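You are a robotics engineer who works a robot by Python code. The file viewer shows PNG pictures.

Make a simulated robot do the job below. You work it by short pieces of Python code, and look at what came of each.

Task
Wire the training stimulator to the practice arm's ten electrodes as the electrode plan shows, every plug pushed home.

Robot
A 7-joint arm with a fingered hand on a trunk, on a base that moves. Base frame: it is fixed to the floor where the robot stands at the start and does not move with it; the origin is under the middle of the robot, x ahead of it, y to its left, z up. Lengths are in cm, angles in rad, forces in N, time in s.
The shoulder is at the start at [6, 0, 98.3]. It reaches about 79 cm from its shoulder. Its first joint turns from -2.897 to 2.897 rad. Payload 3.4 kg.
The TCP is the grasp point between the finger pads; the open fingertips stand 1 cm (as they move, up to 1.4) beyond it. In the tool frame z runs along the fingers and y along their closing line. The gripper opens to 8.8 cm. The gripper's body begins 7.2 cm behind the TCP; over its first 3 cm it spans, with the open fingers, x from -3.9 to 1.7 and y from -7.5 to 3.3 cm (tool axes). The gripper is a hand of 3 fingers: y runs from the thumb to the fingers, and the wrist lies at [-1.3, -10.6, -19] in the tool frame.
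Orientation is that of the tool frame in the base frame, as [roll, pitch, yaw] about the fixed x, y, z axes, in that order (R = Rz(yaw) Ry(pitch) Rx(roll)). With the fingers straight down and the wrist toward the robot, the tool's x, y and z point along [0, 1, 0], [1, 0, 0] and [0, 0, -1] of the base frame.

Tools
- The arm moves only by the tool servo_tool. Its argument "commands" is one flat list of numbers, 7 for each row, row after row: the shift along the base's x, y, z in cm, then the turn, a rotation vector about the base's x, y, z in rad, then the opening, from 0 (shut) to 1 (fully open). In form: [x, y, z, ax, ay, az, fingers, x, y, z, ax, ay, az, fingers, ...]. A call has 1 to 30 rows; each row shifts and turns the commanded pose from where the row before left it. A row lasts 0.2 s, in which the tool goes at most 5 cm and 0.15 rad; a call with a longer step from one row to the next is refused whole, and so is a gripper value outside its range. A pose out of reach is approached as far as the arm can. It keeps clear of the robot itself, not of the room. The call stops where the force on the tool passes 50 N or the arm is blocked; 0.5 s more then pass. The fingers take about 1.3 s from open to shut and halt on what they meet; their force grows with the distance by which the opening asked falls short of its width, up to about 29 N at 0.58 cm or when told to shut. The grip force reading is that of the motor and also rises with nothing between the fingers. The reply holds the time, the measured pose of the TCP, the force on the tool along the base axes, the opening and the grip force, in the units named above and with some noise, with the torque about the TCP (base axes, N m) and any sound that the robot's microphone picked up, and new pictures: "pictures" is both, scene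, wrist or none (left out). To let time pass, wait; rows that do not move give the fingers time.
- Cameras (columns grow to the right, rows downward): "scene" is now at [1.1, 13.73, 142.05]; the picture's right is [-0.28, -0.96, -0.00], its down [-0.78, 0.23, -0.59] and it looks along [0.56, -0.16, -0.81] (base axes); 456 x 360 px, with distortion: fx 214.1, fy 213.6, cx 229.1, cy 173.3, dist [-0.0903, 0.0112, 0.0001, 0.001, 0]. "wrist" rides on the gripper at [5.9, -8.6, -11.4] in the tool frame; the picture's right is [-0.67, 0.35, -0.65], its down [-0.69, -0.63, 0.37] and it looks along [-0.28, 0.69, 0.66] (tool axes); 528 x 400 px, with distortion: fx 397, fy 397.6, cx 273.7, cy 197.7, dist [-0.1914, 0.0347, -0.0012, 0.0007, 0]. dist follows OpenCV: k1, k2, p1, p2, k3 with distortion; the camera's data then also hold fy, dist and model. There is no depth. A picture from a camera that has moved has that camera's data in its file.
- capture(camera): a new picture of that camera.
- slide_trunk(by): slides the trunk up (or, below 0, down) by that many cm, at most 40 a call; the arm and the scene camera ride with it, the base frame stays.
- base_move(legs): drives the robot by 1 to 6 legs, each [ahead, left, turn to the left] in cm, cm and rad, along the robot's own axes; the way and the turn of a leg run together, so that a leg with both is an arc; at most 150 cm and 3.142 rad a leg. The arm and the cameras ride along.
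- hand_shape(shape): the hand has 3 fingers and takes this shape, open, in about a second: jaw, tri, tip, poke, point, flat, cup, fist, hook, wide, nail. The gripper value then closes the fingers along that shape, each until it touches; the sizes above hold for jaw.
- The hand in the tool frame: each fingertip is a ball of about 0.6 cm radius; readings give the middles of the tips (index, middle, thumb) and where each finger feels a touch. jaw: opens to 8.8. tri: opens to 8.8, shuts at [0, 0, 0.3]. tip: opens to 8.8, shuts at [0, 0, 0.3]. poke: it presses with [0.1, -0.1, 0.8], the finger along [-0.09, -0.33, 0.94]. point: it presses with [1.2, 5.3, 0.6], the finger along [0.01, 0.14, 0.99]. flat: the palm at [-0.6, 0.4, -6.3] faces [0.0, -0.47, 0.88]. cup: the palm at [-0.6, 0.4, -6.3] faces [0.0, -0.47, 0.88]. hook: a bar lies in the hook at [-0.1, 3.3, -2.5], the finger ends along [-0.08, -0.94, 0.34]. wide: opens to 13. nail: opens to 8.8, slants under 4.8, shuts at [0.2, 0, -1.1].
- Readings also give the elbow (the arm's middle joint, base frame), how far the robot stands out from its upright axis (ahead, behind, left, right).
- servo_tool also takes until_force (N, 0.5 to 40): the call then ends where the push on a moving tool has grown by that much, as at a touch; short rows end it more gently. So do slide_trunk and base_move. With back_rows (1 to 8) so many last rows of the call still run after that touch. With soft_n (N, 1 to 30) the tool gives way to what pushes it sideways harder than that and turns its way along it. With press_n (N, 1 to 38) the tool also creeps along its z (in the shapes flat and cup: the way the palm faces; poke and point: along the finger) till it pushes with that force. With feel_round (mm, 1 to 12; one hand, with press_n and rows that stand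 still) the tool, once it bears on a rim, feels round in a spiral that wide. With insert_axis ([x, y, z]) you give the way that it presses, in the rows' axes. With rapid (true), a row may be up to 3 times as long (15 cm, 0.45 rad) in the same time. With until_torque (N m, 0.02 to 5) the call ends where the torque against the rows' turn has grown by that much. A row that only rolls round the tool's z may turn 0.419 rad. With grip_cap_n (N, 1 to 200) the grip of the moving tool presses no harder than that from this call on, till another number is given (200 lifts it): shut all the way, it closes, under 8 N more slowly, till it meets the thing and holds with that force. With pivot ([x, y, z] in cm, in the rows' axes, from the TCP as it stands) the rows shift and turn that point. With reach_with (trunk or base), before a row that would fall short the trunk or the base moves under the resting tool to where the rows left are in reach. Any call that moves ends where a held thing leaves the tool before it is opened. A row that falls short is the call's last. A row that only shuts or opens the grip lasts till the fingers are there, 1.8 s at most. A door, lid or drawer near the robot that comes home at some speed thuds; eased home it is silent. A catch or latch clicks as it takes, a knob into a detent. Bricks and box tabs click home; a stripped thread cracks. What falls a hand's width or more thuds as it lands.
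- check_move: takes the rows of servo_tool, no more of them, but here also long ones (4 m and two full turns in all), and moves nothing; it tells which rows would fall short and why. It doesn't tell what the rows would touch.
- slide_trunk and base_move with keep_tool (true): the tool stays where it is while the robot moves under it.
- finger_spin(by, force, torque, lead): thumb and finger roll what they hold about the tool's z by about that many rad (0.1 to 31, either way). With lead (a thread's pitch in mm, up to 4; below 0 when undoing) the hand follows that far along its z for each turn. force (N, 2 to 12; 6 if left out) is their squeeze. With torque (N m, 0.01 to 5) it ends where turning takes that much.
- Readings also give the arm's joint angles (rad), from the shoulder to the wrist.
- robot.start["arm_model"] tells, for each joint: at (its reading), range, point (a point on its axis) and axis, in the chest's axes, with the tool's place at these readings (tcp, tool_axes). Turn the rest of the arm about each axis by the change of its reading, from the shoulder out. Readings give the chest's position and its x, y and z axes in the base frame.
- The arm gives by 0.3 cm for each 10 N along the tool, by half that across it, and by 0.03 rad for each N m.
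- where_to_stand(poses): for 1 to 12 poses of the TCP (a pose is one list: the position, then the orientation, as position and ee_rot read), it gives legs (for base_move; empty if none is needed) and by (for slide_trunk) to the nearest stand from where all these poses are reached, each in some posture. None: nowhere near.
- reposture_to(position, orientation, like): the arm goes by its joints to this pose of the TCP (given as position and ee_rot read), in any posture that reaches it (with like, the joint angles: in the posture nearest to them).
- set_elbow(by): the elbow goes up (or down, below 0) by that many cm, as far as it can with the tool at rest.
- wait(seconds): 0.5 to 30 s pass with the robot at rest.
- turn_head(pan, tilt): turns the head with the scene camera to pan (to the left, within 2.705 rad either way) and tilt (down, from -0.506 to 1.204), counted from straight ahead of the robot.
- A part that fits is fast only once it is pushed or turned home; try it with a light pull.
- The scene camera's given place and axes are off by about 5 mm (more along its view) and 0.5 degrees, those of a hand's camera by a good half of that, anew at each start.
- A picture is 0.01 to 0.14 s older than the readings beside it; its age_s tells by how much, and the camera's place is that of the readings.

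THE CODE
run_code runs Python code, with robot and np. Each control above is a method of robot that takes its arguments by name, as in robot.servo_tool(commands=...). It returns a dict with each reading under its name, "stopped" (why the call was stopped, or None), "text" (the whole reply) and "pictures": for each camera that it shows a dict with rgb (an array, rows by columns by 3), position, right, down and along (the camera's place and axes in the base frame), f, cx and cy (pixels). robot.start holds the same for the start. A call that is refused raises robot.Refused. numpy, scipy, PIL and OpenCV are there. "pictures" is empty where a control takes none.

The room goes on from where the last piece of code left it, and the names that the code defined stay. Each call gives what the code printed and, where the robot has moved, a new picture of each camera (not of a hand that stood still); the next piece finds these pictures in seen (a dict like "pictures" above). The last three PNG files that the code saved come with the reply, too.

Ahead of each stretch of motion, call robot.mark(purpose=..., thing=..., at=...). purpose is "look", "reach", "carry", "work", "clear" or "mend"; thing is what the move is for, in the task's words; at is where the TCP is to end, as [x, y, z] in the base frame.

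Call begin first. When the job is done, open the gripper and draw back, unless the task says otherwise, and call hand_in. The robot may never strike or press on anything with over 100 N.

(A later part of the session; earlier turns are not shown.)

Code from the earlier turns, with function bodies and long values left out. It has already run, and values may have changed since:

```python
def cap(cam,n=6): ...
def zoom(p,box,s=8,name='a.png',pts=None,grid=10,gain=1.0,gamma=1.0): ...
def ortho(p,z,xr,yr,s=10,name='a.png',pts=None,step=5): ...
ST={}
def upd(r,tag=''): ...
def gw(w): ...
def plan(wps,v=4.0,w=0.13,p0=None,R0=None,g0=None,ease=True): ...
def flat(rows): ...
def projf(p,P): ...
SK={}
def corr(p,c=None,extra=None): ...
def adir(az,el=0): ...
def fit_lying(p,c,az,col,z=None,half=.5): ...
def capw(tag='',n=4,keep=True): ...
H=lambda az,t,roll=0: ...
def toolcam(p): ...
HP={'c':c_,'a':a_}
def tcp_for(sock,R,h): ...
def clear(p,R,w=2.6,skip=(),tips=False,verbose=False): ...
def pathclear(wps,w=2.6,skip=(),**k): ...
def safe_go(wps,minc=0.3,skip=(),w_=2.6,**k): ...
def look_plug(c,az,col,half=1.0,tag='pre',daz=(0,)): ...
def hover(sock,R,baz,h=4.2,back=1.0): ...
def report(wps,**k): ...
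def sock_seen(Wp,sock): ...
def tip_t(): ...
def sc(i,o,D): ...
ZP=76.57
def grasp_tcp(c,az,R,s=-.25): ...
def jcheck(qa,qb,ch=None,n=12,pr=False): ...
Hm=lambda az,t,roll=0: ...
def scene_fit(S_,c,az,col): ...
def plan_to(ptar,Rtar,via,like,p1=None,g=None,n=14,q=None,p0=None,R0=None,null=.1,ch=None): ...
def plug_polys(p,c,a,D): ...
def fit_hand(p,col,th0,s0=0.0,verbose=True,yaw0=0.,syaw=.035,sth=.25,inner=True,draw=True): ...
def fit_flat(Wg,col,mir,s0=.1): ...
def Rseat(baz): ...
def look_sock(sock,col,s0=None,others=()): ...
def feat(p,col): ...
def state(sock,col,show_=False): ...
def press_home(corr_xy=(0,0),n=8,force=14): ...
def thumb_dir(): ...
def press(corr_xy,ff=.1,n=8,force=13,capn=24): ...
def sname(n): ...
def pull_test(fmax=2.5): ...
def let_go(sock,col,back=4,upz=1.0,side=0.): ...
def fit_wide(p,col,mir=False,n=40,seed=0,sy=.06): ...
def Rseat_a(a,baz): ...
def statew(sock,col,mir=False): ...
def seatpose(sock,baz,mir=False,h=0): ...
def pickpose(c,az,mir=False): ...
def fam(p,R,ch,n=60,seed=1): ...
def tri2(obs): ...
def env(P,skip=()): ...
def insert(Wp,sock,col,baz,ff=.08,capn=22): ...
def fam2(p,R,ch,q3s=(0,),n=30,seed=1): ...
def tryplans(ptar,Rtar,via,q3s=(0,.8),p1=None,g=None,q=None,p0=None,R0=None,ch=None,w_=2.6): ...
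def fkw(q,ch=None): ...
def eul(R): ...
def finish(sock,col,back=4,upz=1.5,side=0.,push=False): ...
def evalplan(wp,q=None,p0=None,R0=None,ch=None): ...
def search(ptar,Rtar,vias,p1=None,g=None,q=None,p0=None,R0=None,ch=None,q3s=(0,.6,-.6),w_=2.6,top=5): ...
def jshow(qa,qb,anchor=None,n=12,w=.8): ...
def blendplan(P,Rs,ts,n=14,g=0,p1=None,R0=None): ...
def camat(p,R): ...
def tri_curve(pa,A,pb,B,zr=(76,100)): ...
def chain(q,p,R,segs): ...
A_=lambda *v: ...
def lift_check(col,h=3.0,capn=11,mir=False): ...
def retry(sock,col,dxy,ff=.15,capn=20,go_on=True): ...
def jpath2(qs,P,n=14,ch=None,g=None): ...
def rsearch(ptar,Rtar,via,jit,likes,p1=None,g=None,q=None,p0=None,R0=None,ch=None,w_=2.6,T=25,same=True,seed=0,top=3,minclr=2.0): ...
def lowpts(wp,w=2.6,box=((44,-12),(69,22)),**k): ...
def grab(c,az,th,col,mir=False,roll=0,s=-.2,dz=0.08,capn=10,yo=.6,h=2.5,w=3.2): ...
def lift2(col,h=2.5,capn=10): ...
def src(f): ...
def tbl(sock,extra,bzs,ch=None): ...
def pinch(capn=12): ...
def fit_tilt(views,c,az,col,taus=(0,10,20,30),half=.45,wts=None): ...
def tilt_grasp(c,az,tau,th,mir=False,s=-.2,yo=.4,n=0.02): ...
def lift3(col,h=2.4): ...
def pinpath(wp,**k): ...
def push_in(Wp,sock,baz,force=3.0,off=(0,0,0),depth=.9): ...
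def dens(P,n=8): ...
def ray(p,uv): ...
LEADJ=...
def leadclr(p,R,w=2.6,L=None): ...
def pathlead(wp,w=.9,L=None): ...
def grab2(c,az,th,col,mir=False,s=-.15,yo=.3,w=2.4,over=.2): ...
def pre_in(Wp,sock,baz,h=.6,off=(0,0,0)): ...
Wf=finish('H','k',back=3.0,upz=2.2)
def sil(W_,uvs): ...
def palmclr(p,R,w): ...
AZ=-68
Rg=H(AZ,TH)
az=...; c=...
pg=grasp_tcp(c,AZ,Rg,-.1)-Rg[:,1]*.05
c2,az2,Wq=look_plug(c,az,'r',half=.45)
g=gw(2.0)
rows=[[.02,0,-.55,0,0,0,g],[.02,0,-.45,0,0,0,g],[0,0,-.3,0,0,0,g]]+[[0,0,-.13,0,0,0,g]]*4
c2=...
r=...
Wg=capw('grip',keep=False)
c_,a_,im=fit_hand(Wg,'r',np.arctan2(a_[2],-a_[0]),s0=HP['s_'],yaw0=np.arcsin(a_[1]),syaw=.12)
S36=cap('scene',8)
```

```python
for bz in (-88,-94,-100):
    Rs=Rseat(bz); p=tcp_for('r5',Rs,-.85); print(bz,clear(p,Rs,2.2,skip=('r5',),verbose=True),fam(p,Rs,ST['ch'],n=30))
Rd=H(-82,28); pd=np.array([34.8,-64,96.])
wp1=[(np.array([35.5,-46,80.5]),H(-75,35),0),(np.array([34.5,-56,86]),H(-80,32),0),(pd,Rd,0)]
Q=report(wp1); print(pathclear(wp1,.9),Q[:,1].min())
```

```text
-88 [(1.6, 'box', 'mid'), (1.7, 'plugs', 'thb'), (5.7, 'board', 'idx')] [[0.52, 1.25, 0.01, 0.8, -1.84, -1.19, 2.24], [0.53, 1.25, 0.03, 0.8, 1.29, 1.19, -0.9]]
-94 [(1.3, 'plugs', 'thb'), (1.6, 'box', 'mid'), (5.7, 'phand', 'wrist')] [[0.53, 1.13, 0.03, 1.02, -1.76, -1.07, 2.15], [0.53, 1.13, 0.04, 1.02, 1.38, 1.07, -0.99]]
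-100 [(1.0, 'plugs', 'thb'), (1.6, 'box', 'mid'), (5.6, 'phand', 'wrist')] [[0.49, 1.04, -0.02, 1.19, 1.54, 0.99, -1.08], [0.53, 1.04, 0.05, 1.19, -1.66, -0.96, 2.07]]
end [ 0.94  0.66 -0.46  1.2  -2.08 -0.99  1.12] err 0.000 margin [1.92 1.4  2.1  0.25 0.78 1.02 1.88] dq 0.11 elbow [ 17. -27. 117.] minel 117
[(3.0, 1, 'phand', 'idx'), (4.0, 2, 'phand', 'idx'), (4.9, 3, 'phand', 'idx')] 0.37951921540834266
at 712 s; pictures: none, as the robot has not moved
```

```python
r=safe_go(wp1,w_=.9,v=2.6,w=.1,grip_cap_n=7); print(r['fingertips'],r.get('touch'))
S37=cap('scene',8); ortho(corr(S37),ZP,(28,75),(-60,20),13,'b.png')
if not r['stopped']:
    Wg=capw('grip',keep=False); a_=HP['a']; c_,a_,im=fit_hand(Wg,'r',np.arctan2(a_[2],-a_[0]),s0=HP['s_'],yaw0=np.arcsin(a_[1]),syaw=.12); im.save('a.png'); HP.update(c=c_,a=a_)
```

```text
9 every row is in reach
clearance [(3.0, 1, 'phand', 'idx'), (4.0, 2, 'phand', 'idx'), (4.9, 3, 'phand', 'idx')]
t 715.0 rows 13 stop None p [34.99, -64.04, 96.04] err [ 0.19 -0.04  0.04] [-0.006  0.002 -0.01 ] F [0.6, 0.6, 0.3] w 0.78 gf 3.3 q [ 0.91  0.66 -0.49  1.21 -2.06 -0.98  1.12] 
[[0.05, 0.98, 0.43], [-0.66, -0.19, -4.68], [-0.03, -1.18, 0.23]] [[0.12, 0.56, 0.26], None, [-0.04, -0.71, 0.24]]
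in hand: s -0.02 n 0.05 y -0.03 th 31.7 yaw -7.9 score 130.1 c [ 0.05  -0.131  0.364] tip [-1.664 -0.411  1.423]
at 715 s; pictures: scene, wrist, b.png, a.png
```

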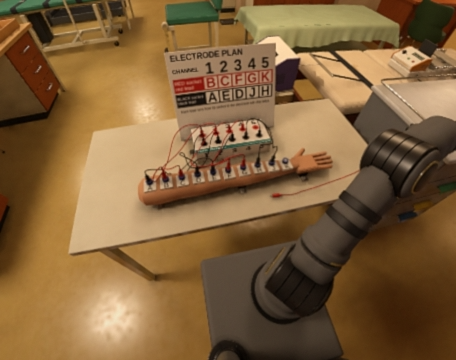

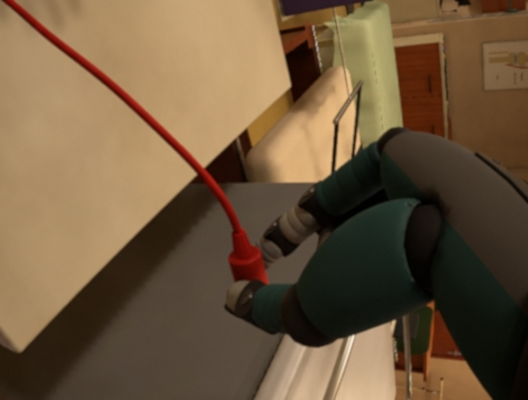

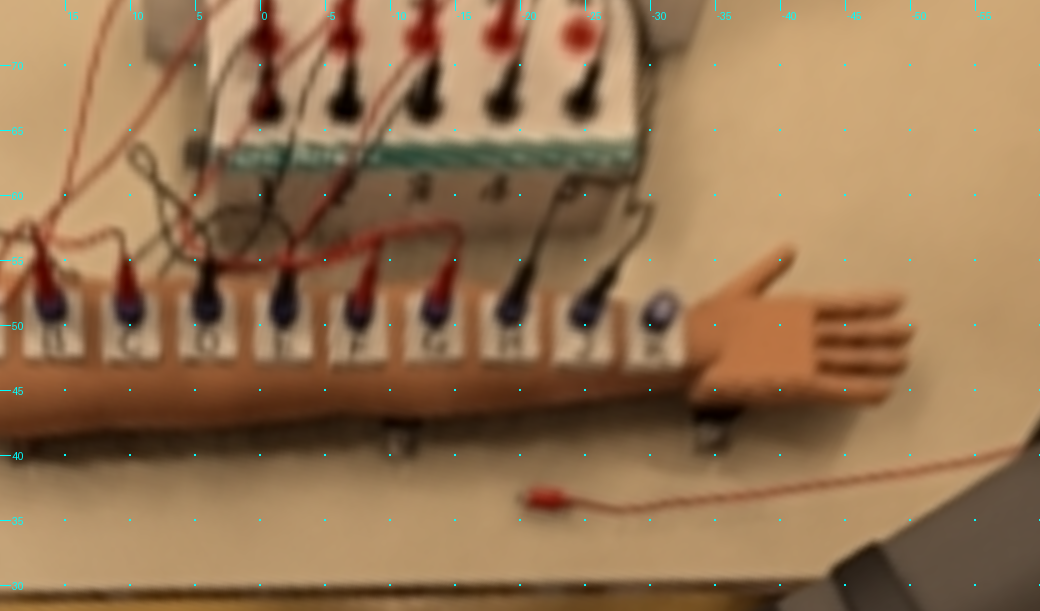

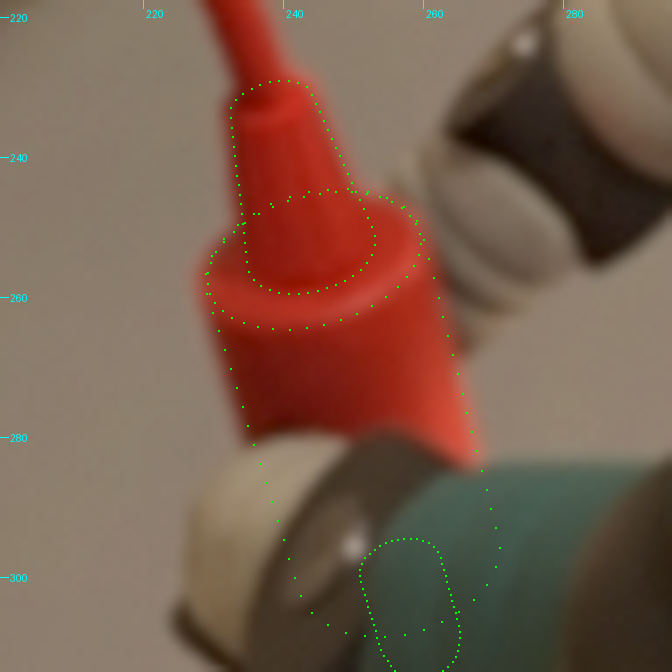

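```python
baz=-93; Rs=Rseat(baz); ph=hover('r5',Rs,baz,h=3.4,back=.8); print(ph,clear(tcp_for('r5',Rs,-.85),Rs,2.2,skip=('r5',),verbose=True))
res=rsearch(ph,Rs,[(46,-55,98),(58,-40,98.5),(64.5,-28,94)],np.array([2,2,1]),[[.53,1.05,0,1.02,-1.76,-1.07,2.15]],g=0,w_=.9,T=25)
wp=res[0]['wp']; print(pinpath(wp)); print(pathlead(wp))
```

```text
[ 66.002 -23.274  88.109] [(1.4, 'box', 'mid'), (1.5, 'plugs', 'thb'), (4.7, 'phand', 'wrist')]
rows 15 err 0.000 m 0.73 dq 0.05 minq2 0.60 [ 0.51  1.12 -0.05  0.94 -1.71 -1.2   2.27] (2.6, 15, 'plugs', 'thb') [[45.0, -55.0, 99.0], [59.0, -41.0, 98.0], [65.0, -29.0, 94.0]]
rows 15 err 0.000 m 0.73 dq 0.05 minq2 0.62 [ 0.5   1.12 -0.06  0.94 -1.71 -1.2   2.27] (2.6, 15, 'plugs', 'thb') [[46.0, -55.0, 99.0], [59.0, -41.0, 98.0], [65.0, -29.0, 94.0]]
rows 15 err 0.000 m 0.72 dq 0.05 minq2 0.65 [ 0.5   1.12 -0.06  0.94 -1.71 -1.2   2.27] (2.6, 15, 'plugs', 'thb') [[45.0, -55.0, 99.0], [59.0, -42.0, 98.0], [65.0, -29.0, 94.0]]
[([35, -64, 96], [-0.0, -1.0, -0.1]), ([43, -57, 99], [0.0, -1.0, -0.3]), ([51, -49, 99], [0.1, -0.8, -0.6]), ([59, -41, 97], [0.2, -0.6, -0.8]), ([65, -30, 95], [0.1, -0.2, -1.0]), ([66, -23, 88], [0.0, 0.0, -1.0])]
[(1.6, 'idx', [67.0, -21.0, 87.0], 15), (3.5, 'thb', [66.0, -21.0, 87.0], 14), (7.4, 'thb', [66.0, -21.0, 87.0], 13)]
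at 715 s; pictures: none, as the robot has not moved
```

```python
wp[-1]=(ph+[0,0,.8],Rs,0)
r=safe_go(wp,w_=.9,v=3.0,w=.11); print(r['fingertips'],r.get('touch'))
if not r['stopped']: Wp=look_sock('r5','r',others=())
S38=cap('scene',8); ortho(corr(S38),ZP,(28,85),(-60,0),15,'b.png')
```

```text
15 every row is in reach
clearance [(2.9, 15, 'plugs', 'thb'), (4.1, 14, 'plugs', 'thb'), (7.0, 13, 'plugs', 'thb')]
t 720.7 rows 20 stop None p [65.83, -23.4, 88.86] err [-0.17 -0.13 -0.05] [ 0.003 -0.006  0.001] F [0.4, -0.2, -0.7] w 0.73 gf 2.7 q [ 0.51  1.1  -0.06  0.95 -1.7  -1.21  2.27] 
[[0.05, 0.98, 0.43], [-0.66, -0.34, -4.66], [-0.05, -1.08, 0.18]] [[0.1, 0.65, 0.32], None, [-0.07, -0.62, 0.3]]
in hand: s 0.08 n 0.16 y -0.02 th 32.6 yaw -7.7 score 133.8 c [ 0.015 -0.084  0.484] tip [-1.684 -0.356  1.571]
r5 [0.003 0.001 0.   ]
axis [ 0.01   0.019 -1.   ]
at 721 s; pictures: scene, wrist, a.png, b.png
```

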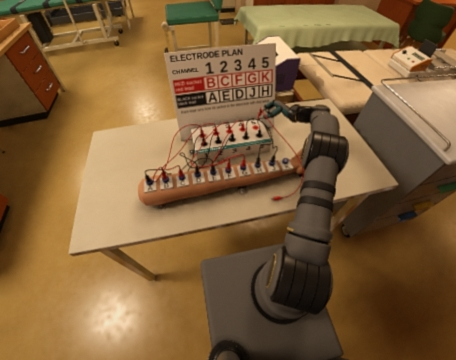

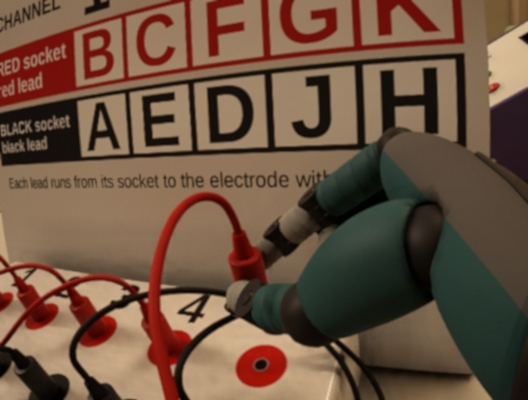

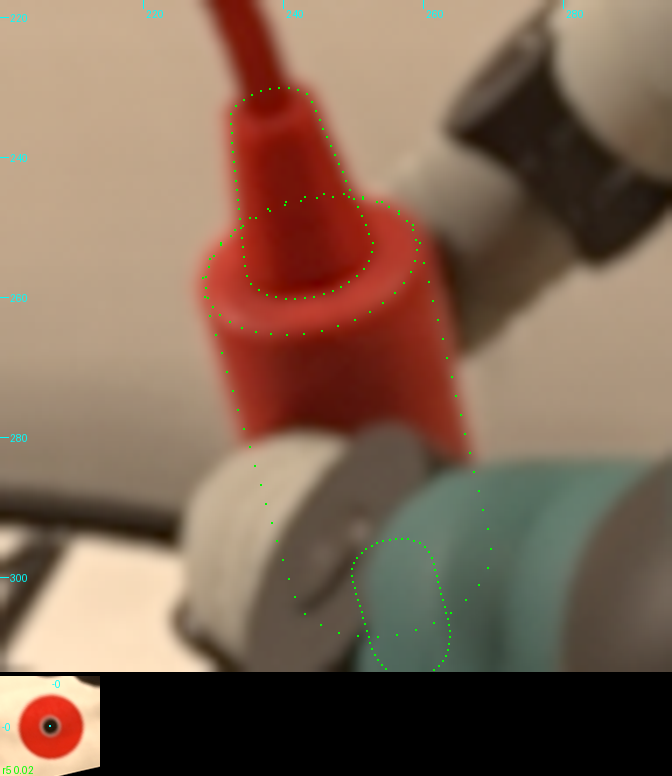

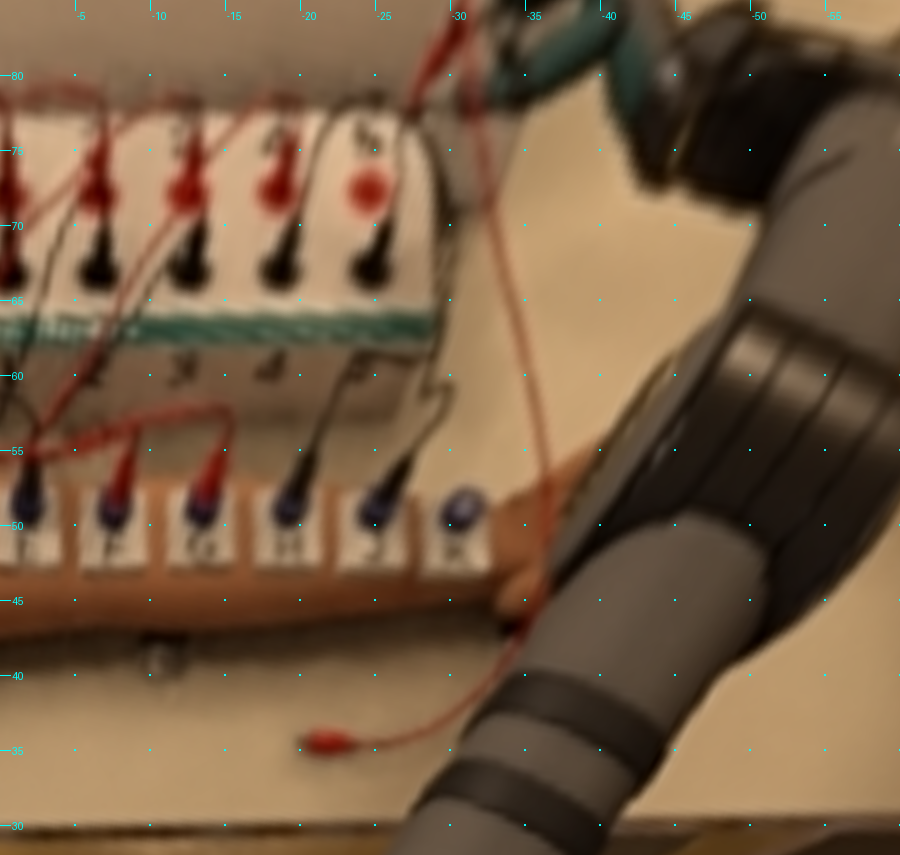

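```python
zoom(corr(S37),[240,110,290,160],18,'a.png',gain=1.2,gamma=.9,grid=5)
zoom(corr(Wp),[60,270,400,400],3.5,'b.png',gain=1.5,gamma=.8,grid=20)
zoom(corr(Wf),[0,190,200,330],5,'c.png',gain=1.3,gamma=.8)
```

```text
at 721 s; pictures: a.png, b.png, c.png
```

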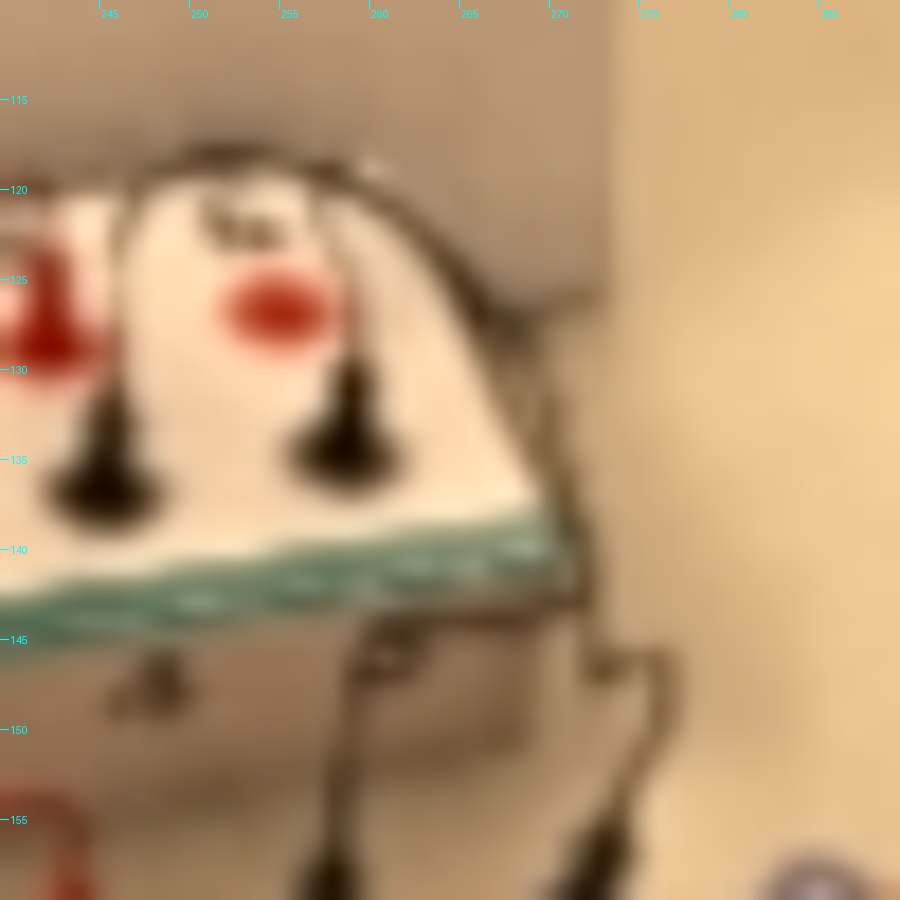

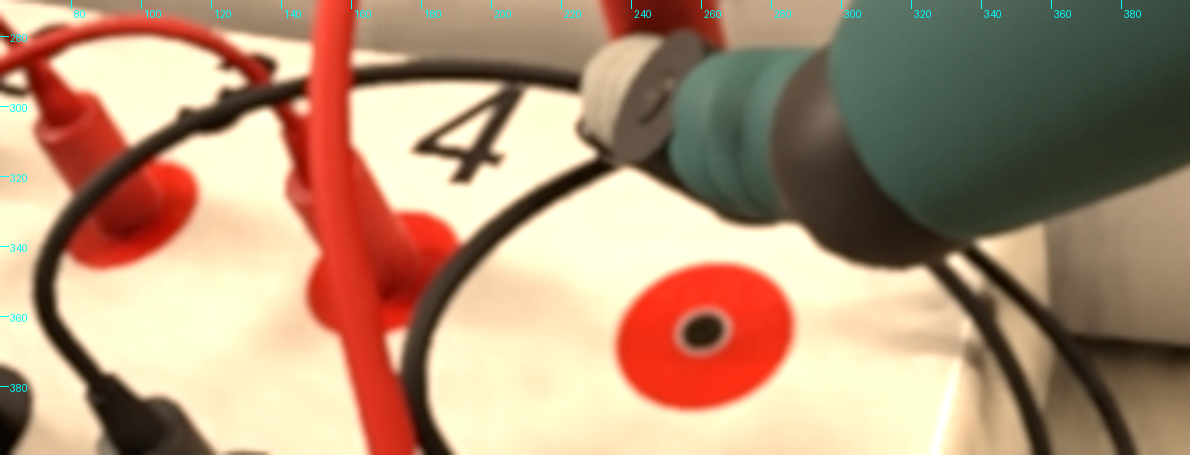

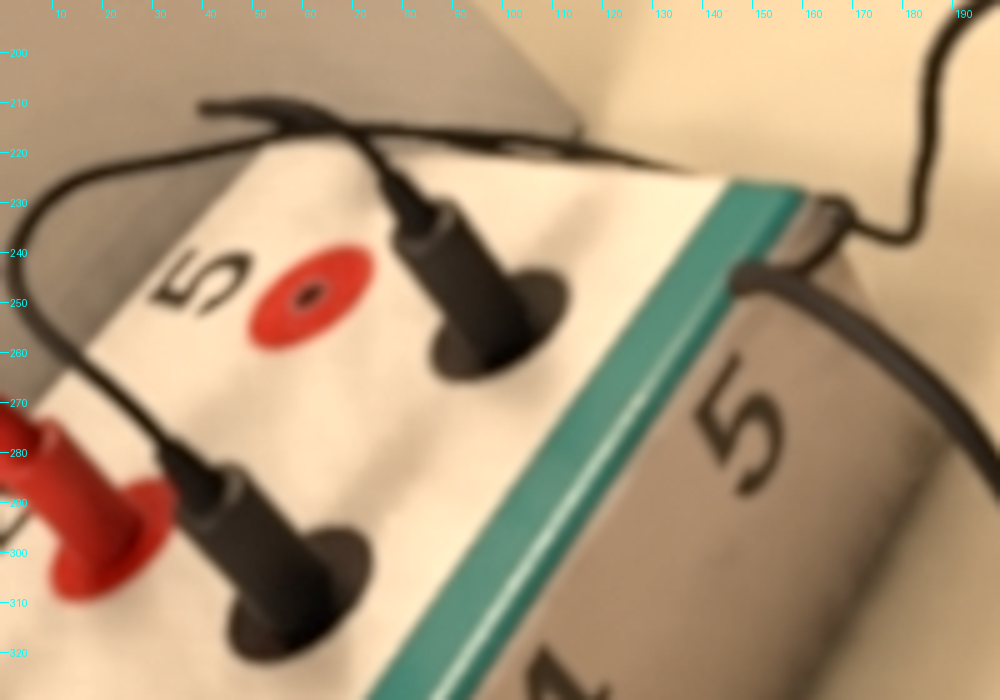

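```python
def match(qa,pts,others,zr=(82,92)):
    out=[]
    for uv in pts:
        d=ray(qa,uv); t=np.arange(5,100,.03); P=qa['position']+np.outer(t,d); P=P[(P[:,2]>zr[0])&(P[:,2]<zr[1])&(P[:,0]>58)&(P[:,0]<72)]
        if not len(P): continue
        D=sum(np.linalg.norm(projf(q,P)[:,None]-L[None],axis=2).min(1)**2*w for q,L,w in others); i=D.argmin(); print(uv,P[i].round(1),'%.1f'%np.sqrt(D[i])); out.append(P[i])
    return np.array(out)
sc5=dens([(259,130),(258.8,125),(257.5,121.5),(257,119.3),(258,118.8),(260,120),(263,122.5),(266,126),(268,130),(270.5,136)])
wf5=dens([(76,224),(71,217),(63,212.5),(52,210.5),(40,211),(50,212.5),(65,215),(90,217),(115,219.5),(138,224)])
print('b5 lead'); A5=match(corr(Wp),[(181,393),(178,374),(182,358),(190,346),(202,334),(218,323),(234,316),(327,346),(342,365),(355,395)],[(corr(S37),sc5,4),(corr(Wf),wf5,1)],zr=(78,92))
sc4=dens([(245.7,131),(246,124),(247,120),(249.5,118.3),(252.5,118),(256,118.8),(260,120),(263,122.5),(266,126),(269,128),(270.5,136)])
wf4=dens([(32,278),(20,266),(7,254),(2.5,243),(7,231),(17,225),(35,221),(60,216.5),(90,218),(115,220.5),(138,224)])
print('b4 lead'); A4=match(corr(Wp),[(78,368),(72,350),(84,325),(110,305),(140,295),(180,290),(222,293),(337,342),(360,362),(380,395)],[(corr(S37),sc4,4),(corr(Wf),wf4,1)],zr=(78,92))
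Rs=Rseat(baz); print('pin now',ST['p']+ST['R']@tip_t(),'r5',SK['r5'])
```

```text
b5 lead
(181, 393) [ 61.1 -21.9  87. ] 0.7
(178, 374) [ 61.6 -21.7  87.5] 0.7
(182, 358) [ 62.1 -21.6  87.7] 0.7
(190, 346) [ 62.7 -21.6  87.7] 1.0
(202, 334) [ 63.5 -21.7  87.5] 0.8
(218, 323) [ 64.4 -21.9  87.3] 0.8
(234, 316) [ 65.1 -22.2  86.9] 0.4
(327, 346) [ 67.  -25.4  83.5] 1.1
(342, 365) [ 66.5 -26.1  82.7] 1.4
(355, 395) [ 65.5 -26.9  81.9] 0.8
b4 lead
(78, 368) [ 61.  -16.6  86.8] 1.0
(72, 350) [ 61.2 -16.6  87.7] 0.7
(84, 325) [ 62.2 -16.8  88.3] 0.5
(110, 305) [ 63.3 -17.5  88.4] 1.7
(140, 295) [ 64.3 -18.3  88.2] 2.4
(180, 290) [ 65.6 -19.4  87.5] 0.8
(222, 293) [ 66.6 -20.8  86.6] 0.9
(337, 342) [ 67.7 -25.7  82.9] 1.0
(360, 362) [ 67.5 -26.8  81.8] 1.4
(380, 395) [ 66.5 -27.9  80.7] 1.9
pin now [ 65.826 -23.001  86.567] r5 [ 65.952 -22.134  82.509]
at 721 s; pictures: none, as the robot has not moved
```

```python
HP['cap']=9; Ri=Rseat(baz); s_=sock_seen(Wp,'r5'); p_=s_-Ri@tip_t(); HP['face']=p_.copy(); HP['s']=s_
robot.mark(purpose='work',thing='red lead plug into red socket 5',at=list(p_-[0,0,.85]))
gap=np.array([65.78,-21.35,0])-np.r_[s_[:2],0]
wps=[(p_+gap*[1,0,0]+[0,-.4,4.6],Ri,0),(p_+gap+[0,0,4.5],Ri,0),(p_+gap+[0,0,1.9],Ri,0),(p_+[0,0,.65],Ri,0)]
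rows,pp,_=plan(wps,v=.7,w=.05,ease=False); print((pp-p_).round(2))
r=upd(robot.servo_tool(commands=flat(rows),pictures='none',until_force=3,grip_cap_n=9)); print(r['stopped'],r['fingertips'],r.get('touch'))
s=state('r5','r'); s['im'].save('a.png'); zoom(s['W'],[120,180,400,400],3.5,'b.png',gain=1.5,gamma=.8,grid=20)
```

```text
[[-0.15 -0.91  4.05]
 [-0.17 -0.5   4.58]
 [-0.17  0.17  4.58]
 [-0.17  0.78  4.44]
 [-0.17  0.78  3.77]
 [-0.17  0.78  3.09]
 [-0.17  0.78  2.41]
 [-0.17  0.77  1.74]
 [-0.1   0.45  1.15]
 [ 0.    0.    0.65]]
None [[0.09, 0.89, 0.31], [-0.66, -0.34, -4.66], [0.07, -1.22, 0.29]] [[0.09, 0.49, 0.22], None, [0.02, -0.79, 0.33]]
  pin [0.09 0.08 0.67] rear [-0.04  0.13] s 0.20 th 32 yaw -5 dTCP [0.12 0.14 0.73] F [-0.4, 0.1, 0.4] gf 4.2 thumb x 0.07
at 724 s; pictures: scene, wrist, a.png, b.png
```

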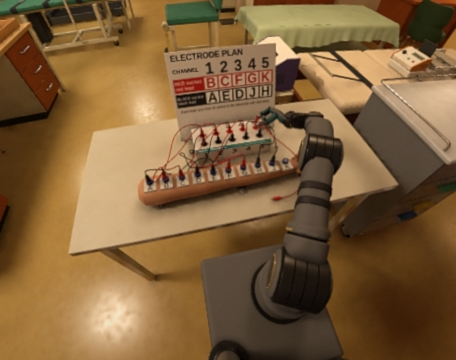

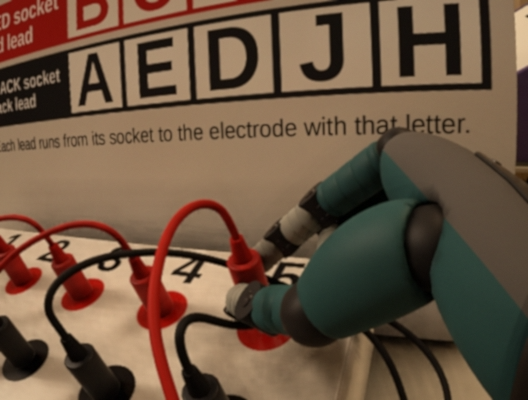

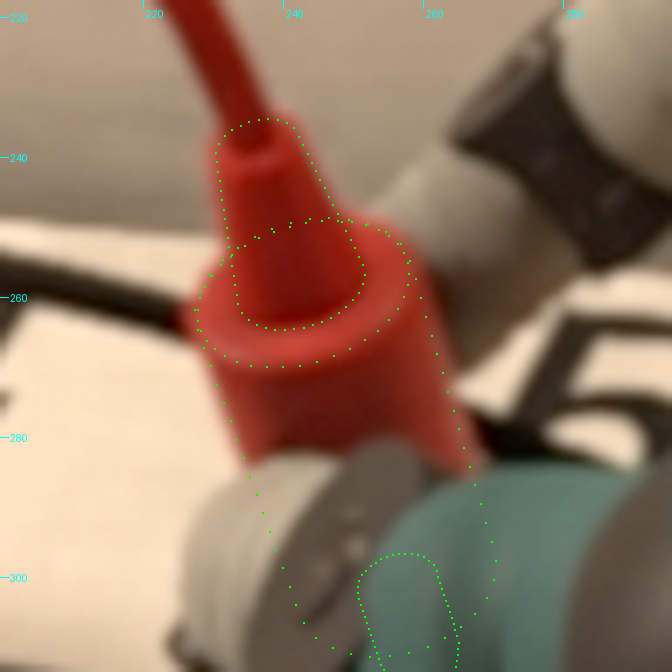

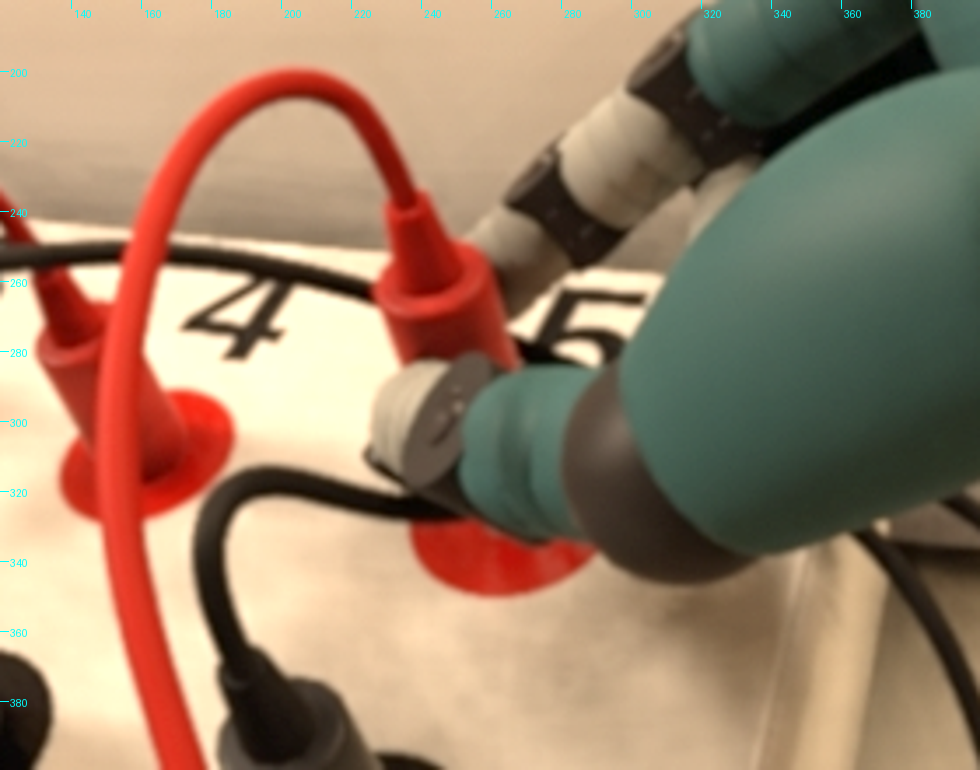

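```python
r=upd(robot.servo_tool(commands=flat([[-.04,-.03,-.2,0,0,0,0],[-.01,0,-.15,0,0,0,0]]+[[0,0,-.14,0,0,0,0]]*8),pictures='none',until_force=3)); print(r['stopped'],r.get('heard'))
s=state('r5','r'); s['im'].save('a.png'); print(r['fingertips'],r['touch']); zoom(s['W'],[120,180,400,400],3.5,'b.png',gain=1.5,gamma=.8,grid=20)
```

```text
stopped in row 9: the force on the tool changed by as much as was asked; the commanded pose now lies on the row's line, as far along as the tool got None
  pin [-0.02 -0.04 -0.24] rear [-0.15  0.05] s 0.13 th 31 yaw -5 dTCP [ 0.01  0.02 -0.23] F [-0.9, -0.5, 1.3] gf 7.5 thumb x 0.07 
[[0.12, 0.87, 0.45], [-0.68, -0.16, -4.91], [0.07, -1.22, 0.29]] [[0.08, 0.52, 0.32], None, [-0.01, -0.75, 0.25]]
at 726 s; pictures: scene, wrist, a.png, b.png
```

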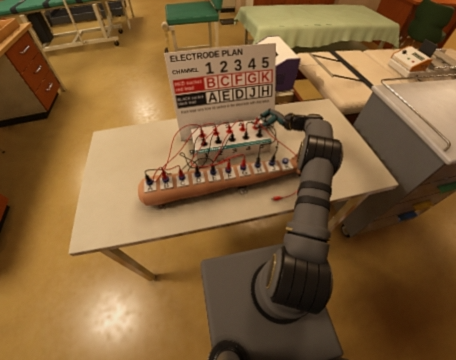

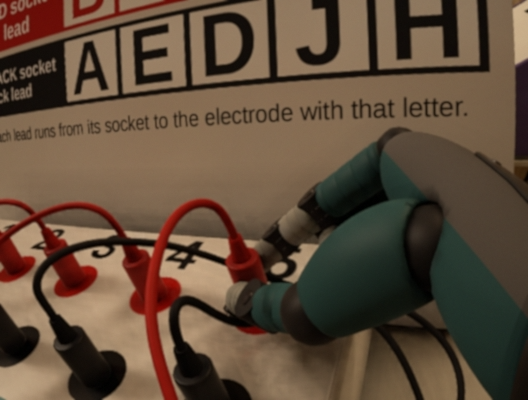

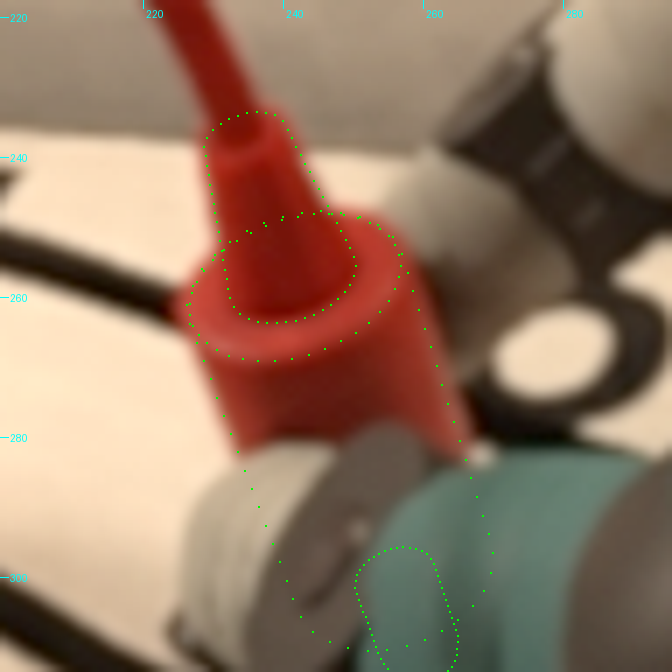

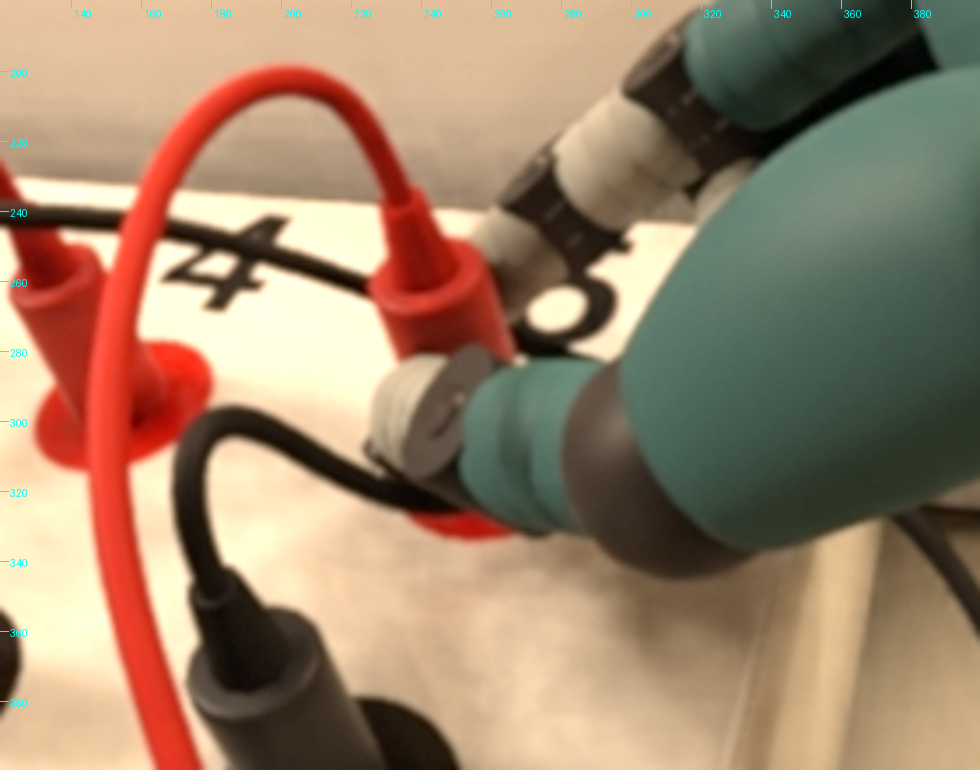

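```python
r=press([.06,-.02],.07,n=7,force=13,capn=20); s=state('r5','r'); s['im'].save('a.png'); print(r['fingertips'],r['touch'])
```

```text
press: no stop snap
  pin [-0.01 -0.06 -0.74] rear [-0.07  0.18] s -0.04 th 28 yaw -6 dTCP [ 0.03  0.08 -0.92] F [0.5, -1.1, 8.5] gf 20.1 thumb x 0.12 snap
[[0.12, 0.87, 0.45], [-0.68, -0.16, -4.91], [0.12, -1.11, 0.28]] [[0.09, 0.5, 0.46], None, [0.2, -0.65, 0.26]]
at 728 s; pictures: scene, wrist, a.png
```

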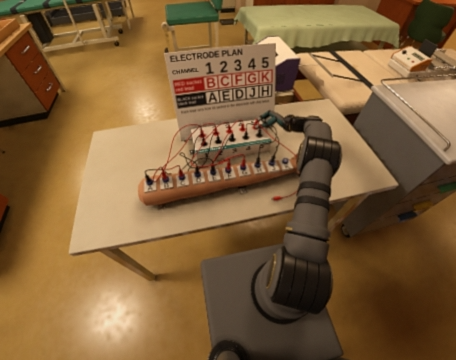

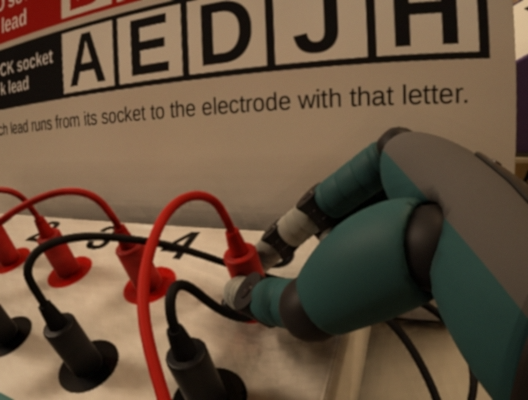

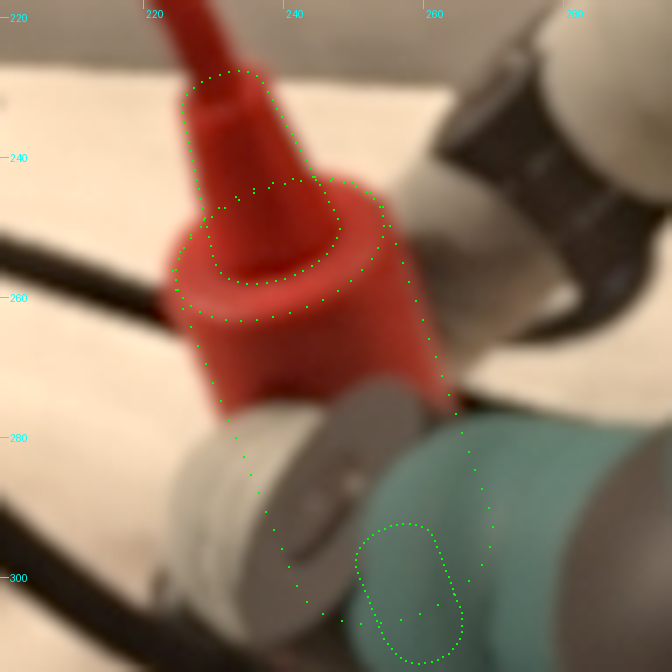

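```python
Wf=finish('r5','r',back=3.6,upz=2)
S39=cap('scene',8); ortho(corr(S39),ZP,(28,85),(-60,0),15,'b.png'); print(ST['q'],ST['r'].get('touch'))
```

```text
pull [-0.9, -2.7] dTCP [ 0.06  0.05 -0.63] 
r5 gap 0.10 score 28.1
released [65.63, -25.61, 88.13] [0.6, 0.7, 0.3] None None
r5 gap 0.08 score 58.2
[ 0.524  1.164 -0.106  0.85  -1.712 -1.248  2.309] None
at 732 s; pictures: scene, wrist, a.png, b.png
```

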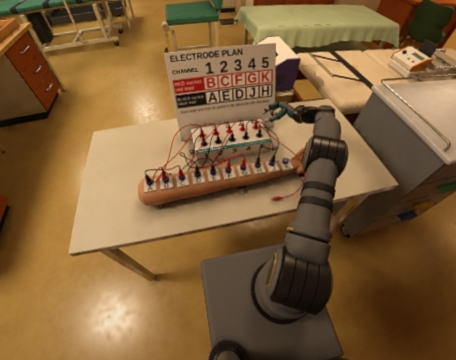

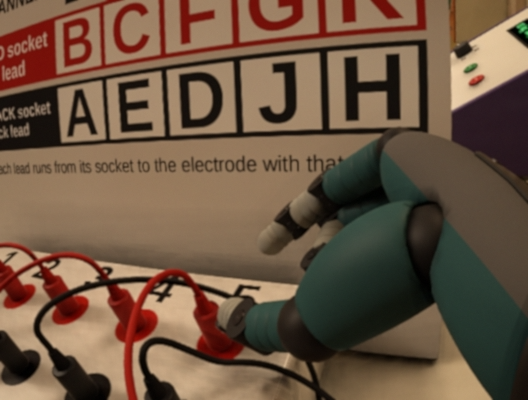

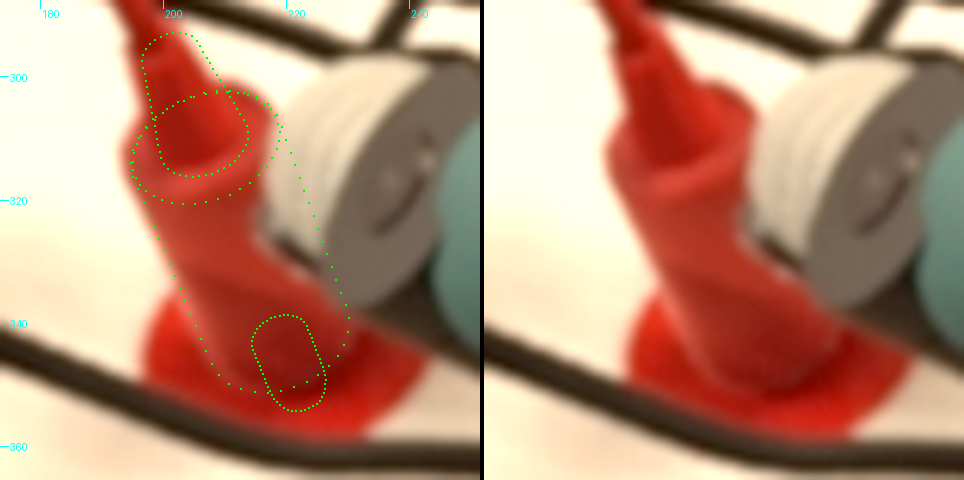

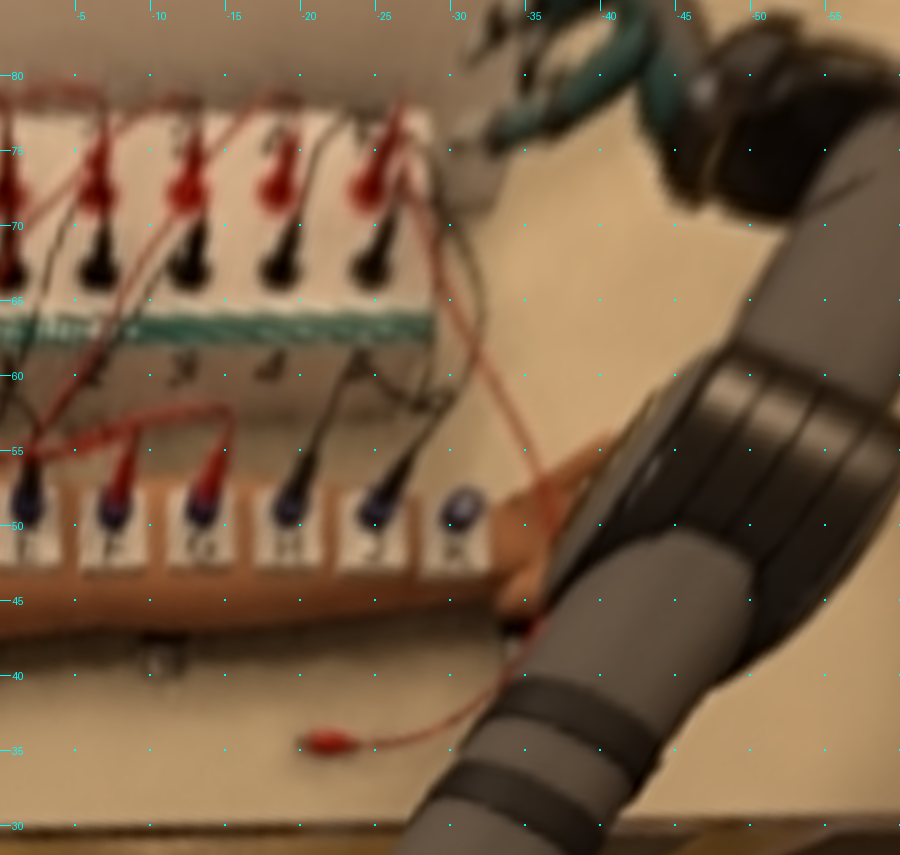

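```python
c0,az0,fv=scene_fit(S39,np.array([35.4,-21.8]),90,'r'); az0=np.degrees(az0); print(c0,az0,fv)
for th_ in (32,38):
    R=Hm(az0,th_); p=grasp_tcp(c0,az0,R); print(th_,clear(p,R,2.4,verbose=True),(p+R@[-1.3,-10.6,-19]).round(1),fam(p,R,ST['ch'],n=30),fam(p+[0,0,4],R,ST['ch'],n=30))
R=H(az0,26); p=grasp_tcp(c0,az0,R); print('std',clear(p,R,2.4,verbose=True),fam(p,R,ST['ch'],n=30))
for bz in (180,-170,-160,-145):
    p,R=seatpose('K',bz,True,-.85); print(bz,clear(p,R,2.6,skip=('K',),verbose=True),fam(p,R,ST['ch'],n=30))
```

```text
[ 35.406 -21.683  76.57 ] 86.18912948923445 -16.356390905700785
32 [(1.7, 'table', 'idx'), (3.5, 'pads', 'idx'), (3.7, 'parm', 'idx')] [ 24.1 -32.6  92.4] [[0.85, 0.44, -0.03, 2.39, -1.72, -0.84, 1.23], [0.84, 0.44, -0.04, 2.39, 1.43, 0.85, -1.92]] [[0.87, 0.27, -0.01, 2.42, -1.84, -0.86, 1.41], [0.92, 0.27, 0.04, 2.42, 1.29, 0.85, -1.73]]
38 [(1.6, 'table', 'idx'), (3.6, 'pads', 'idx'), (3.8, 'parm', 'idx')] [ 24.  -34.2  91.1] [[0.91, 0.51, -0.01, 2.33, 1.36, 0.92, -1.85], [0.94, 0.51, 0.02, 2.33, -1.79, -0.91, 1.29]] [[0.92, 0.35, -0.0, 2.37, 1.27, 0.95, -1.7], [0.91, 0.35, -0.01, 2.37, -1.87, -0.95, 1.44]]
std [(1.2, 'phand', 'cam'), (1.7, 'table', 'idx'), (1.8, 'parm', 'cam')] [[0.34, 0.72, -0.12, 1.72, 0.17, 1.47, 2.5], [0.17, 0.75, -0.33, 1.72, -2.86, -1.5, -0.74], [0.97, 0.85, 0.67, 1.72, 2.86, -1.5, -0.25]]
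180 [(1.5, 'plugs', 'idx'), (1.6, 'pads', 'idx'), (3.7, 'parm', 'idx')] [[0.82, 0.44, 0.01, 2.07, -1.88, -1.18, -0.47], [0.85, 0.44, 0.03, 2.07, 1.25, 1.18, 2.68]]
-170 [(2.0, 'pads', 'idx'), (2.0, 'plugs', 'idx'), (3.9, 'parm', 'idx')] [[0.84, 0.52, 0.02, 1.93, 1.11, 1.3, 2.69], [0.81, 0.52, -0.02, 1.93, -2.02, -1.32, -0.46]]
-160 [(2.3, 'pads', 'idx'), (2.6, 'plugs', 'idx'), (4.0, 'parm', 'idx')] [[0.83, 0.61, 0.02, 1.77, 0.99, 1.43, 2.69], [0.78, 0.61, -0.04, 1.77, -2.13, -1.45, -0.46]]
-145 [(2.4, 'pads', 'idx'), (3.5, 'plugs', 'idx'), (4.3, 'parm', 'idx')] [[0.79, 0.75, 0.01, 1.53, 0.83, 1.63, 2.68], [0.81, 0.75, 0.04, 1.53, -2.33, -1.62, -0.46]]
at 732 s; pictures: none, as the robot has not moved
```

```python
az0=88; TH=37; Rg=Hm(az0,TH); pg=grasp_tcp(c0,az0,Rg,-.15); ppre=pg+[0,0,3.0]-Rg[:,1]*.9
qt=toolcam(Wf); print(projf(qt,np.array([Rg.T@(c0+adir(np.radians(az0))*k-ppre) for k in (-1.2,0,1.2,2)])).round())
LEADR=dens([(65.95,-22.1,86),(65,-22,88.5),(62,-22.5,88.8),(58,-26,86),(52,-31,83),(46,-34,81.6),(41,-33.5,80.5),(37,-29,77.5),(35.4,-24,76.4)],5)
LALL=np.r_[LEADJ,LEADR,dens([(45.8,-16.8,88),(46.5,-17,90),(49,-19,90),(52,-23,86)],4)]
p1=ST['p']-ST['R'][:,2]*2+[0,0,4.5]
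res=rsearch(ppre,Rg,[(55,-32,99),(40,-26,95)],np.array([3,3,2]),[[.91,.38,0,2.37,-1.87,-.95,1.44]],p1=p1,g=gw(2.4),w_=2.4,T=25)
wp=res[0]['wp']; print(pathlead(wp,2.4,LALL))
```

```text
[[275. 306.]
 [251. 297.]
 [228. 288.]
 [212. 281.]]
rows 14 err 0.000 m 0.19 dq 0.08 minq2 0.38 [ 0.69  0.39 -0.25  2.37 -1.82 -1.02  1.36] (4.0, 1, 'plugs', 'thb') [[52.0, -30.0, 99.0], [40.0, -29.0, 94.0]]
rows 14 err 0.000 m 0.19 dq 0.08 minq2 0.38 [ 0.69  0.38 -0.25  2.37 -1.82 -1.02  1.36] (4.0, 1, 'plugs', 'thb') [[52.0, -29.0, 99.0], [40.0, -29.0, 94.0]]
rows 14 err 0.000 m 0.19 dq 0.08 minq2 0.37 [ 0.69  0.38 -0.24  2.37 -1.82 -1.02  1.36] (4.1, 1, 'plugs', 'thb') [[52.0, -29.0, 99.0], [40.0, -29.0, 95.0]]
[(2.6, 'thb', [63.0, -22.0, 89.0], 0), (3.3, 'thb', [63.0, -22.0, 89.0], 1), (3.5, 'idx', [35.0, -24.0, 76.0], 14)]
at 732 s; pictures: none, as the robot has not moved
```

```python
wp[-1]=(pg+[0,0,2.6]-Rg[:,1]*1.3,Rg,gw(2.4)); Q=report(wp)
robot.mark(purpose='reach',thing='free plug of the red channel 5 lead',at=list(pg))
r=safe_go(wp,w_=2.4,v=4.0)
c,az,Wq=look_plug(c0,az0,'r',half=.6,daz=(-6,0,6))
c3,az3,tau3=fit_tilt([Wq],c,az,'r',taus=(0,8),half=.15)
```

```text
end [ 0.7   0.4  -0.25  2.38 -1.82 -1.02  1.34] err 0.000 margin [2.08 0.92 2.27 0.18 0.83 0.33 0.55] dq 0.09 elbow [ 17. -21. 121.] minel 106
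14 every row is in reach
clearance [(4.0, 1, 'plugs', 'thb'), (4.2, 13, 'pads', 'idx'), (4.3, 14, 'table', 'idx')]
t 736.1 rows 14 stop None p [34.29, -21.94, 79.51] err [ 0.15  0.09 -0.02] [-0.002 -0.004  0.003] F [-0.7, -0.8, 0.5] w 2.15 gf 0.0 q [ 0.68  0.4  -0.26  2.38 -1.81 -1.03  1.33] 
plug [ 35.606 -21.692  76.57 ] az 86.5 score 97.4
98.0 [ 35.652 -21.677  76.502] [88.7 -3.2]
98.0 [ 35.652 -21.677  76.502] [88.7 -3.2]
98.0 [ 35.653 -21.676  76.502] [88.7 -3.2]
at 736 s; pictures: scene, wrist, a.png
```

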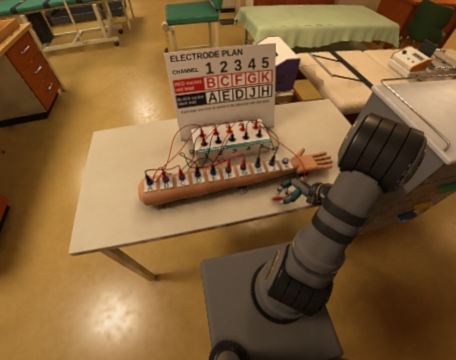

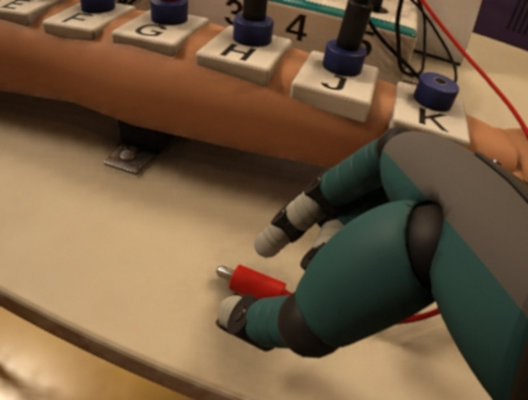

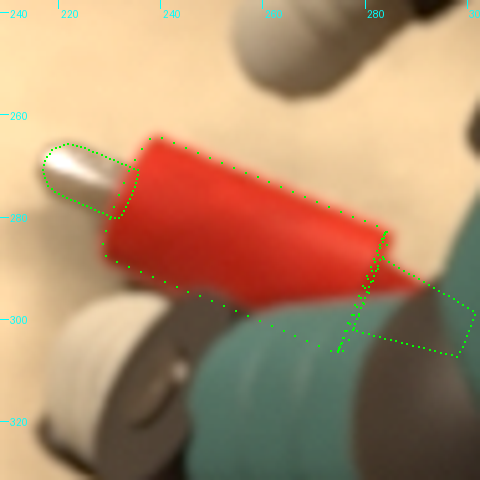

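```python
Rg,pg=grab2(c,87.2,TH,'r',mir=True,s=-.12,yo=.25,w=2.4); print(HP)
```

```text
down err [-0.128 -0.006 -0.023] F [0.0, 0.1, 1.5] [None, None, [-0.37, -2.02, 0.99]] True
pinch w 0.63 gf 3.8 F [-0.4, -0.2, 1.4] [[0.14, 1.01, 0.37], [-0.73, -0.26, -4.01], [0.09, -1.11, 0.36]] [[0.09, 0.64, 0.36], None, [0.02, -0.78, 0.42]]
in hand: s 0.18 n 0.19 y -0.01 th 143.0 yaw -1.9 score 91.0 c [ 0.148 -0.064  0.624] tip [ 1.773 -0.133  1.848]
{'c': array([ 0.148, -0.064,  0.624]), 'a': array([ 0.798, -0.034,  0.601]), 'face': array([ 65.982, -22.551,  84.801]), 's': array([ 65.953, -22.134,  82.509]), 's_': 0.18293925672381864, 'mir': True, 'cap': 9}
at 740 s; pictures: scene, wrist, b.png
```

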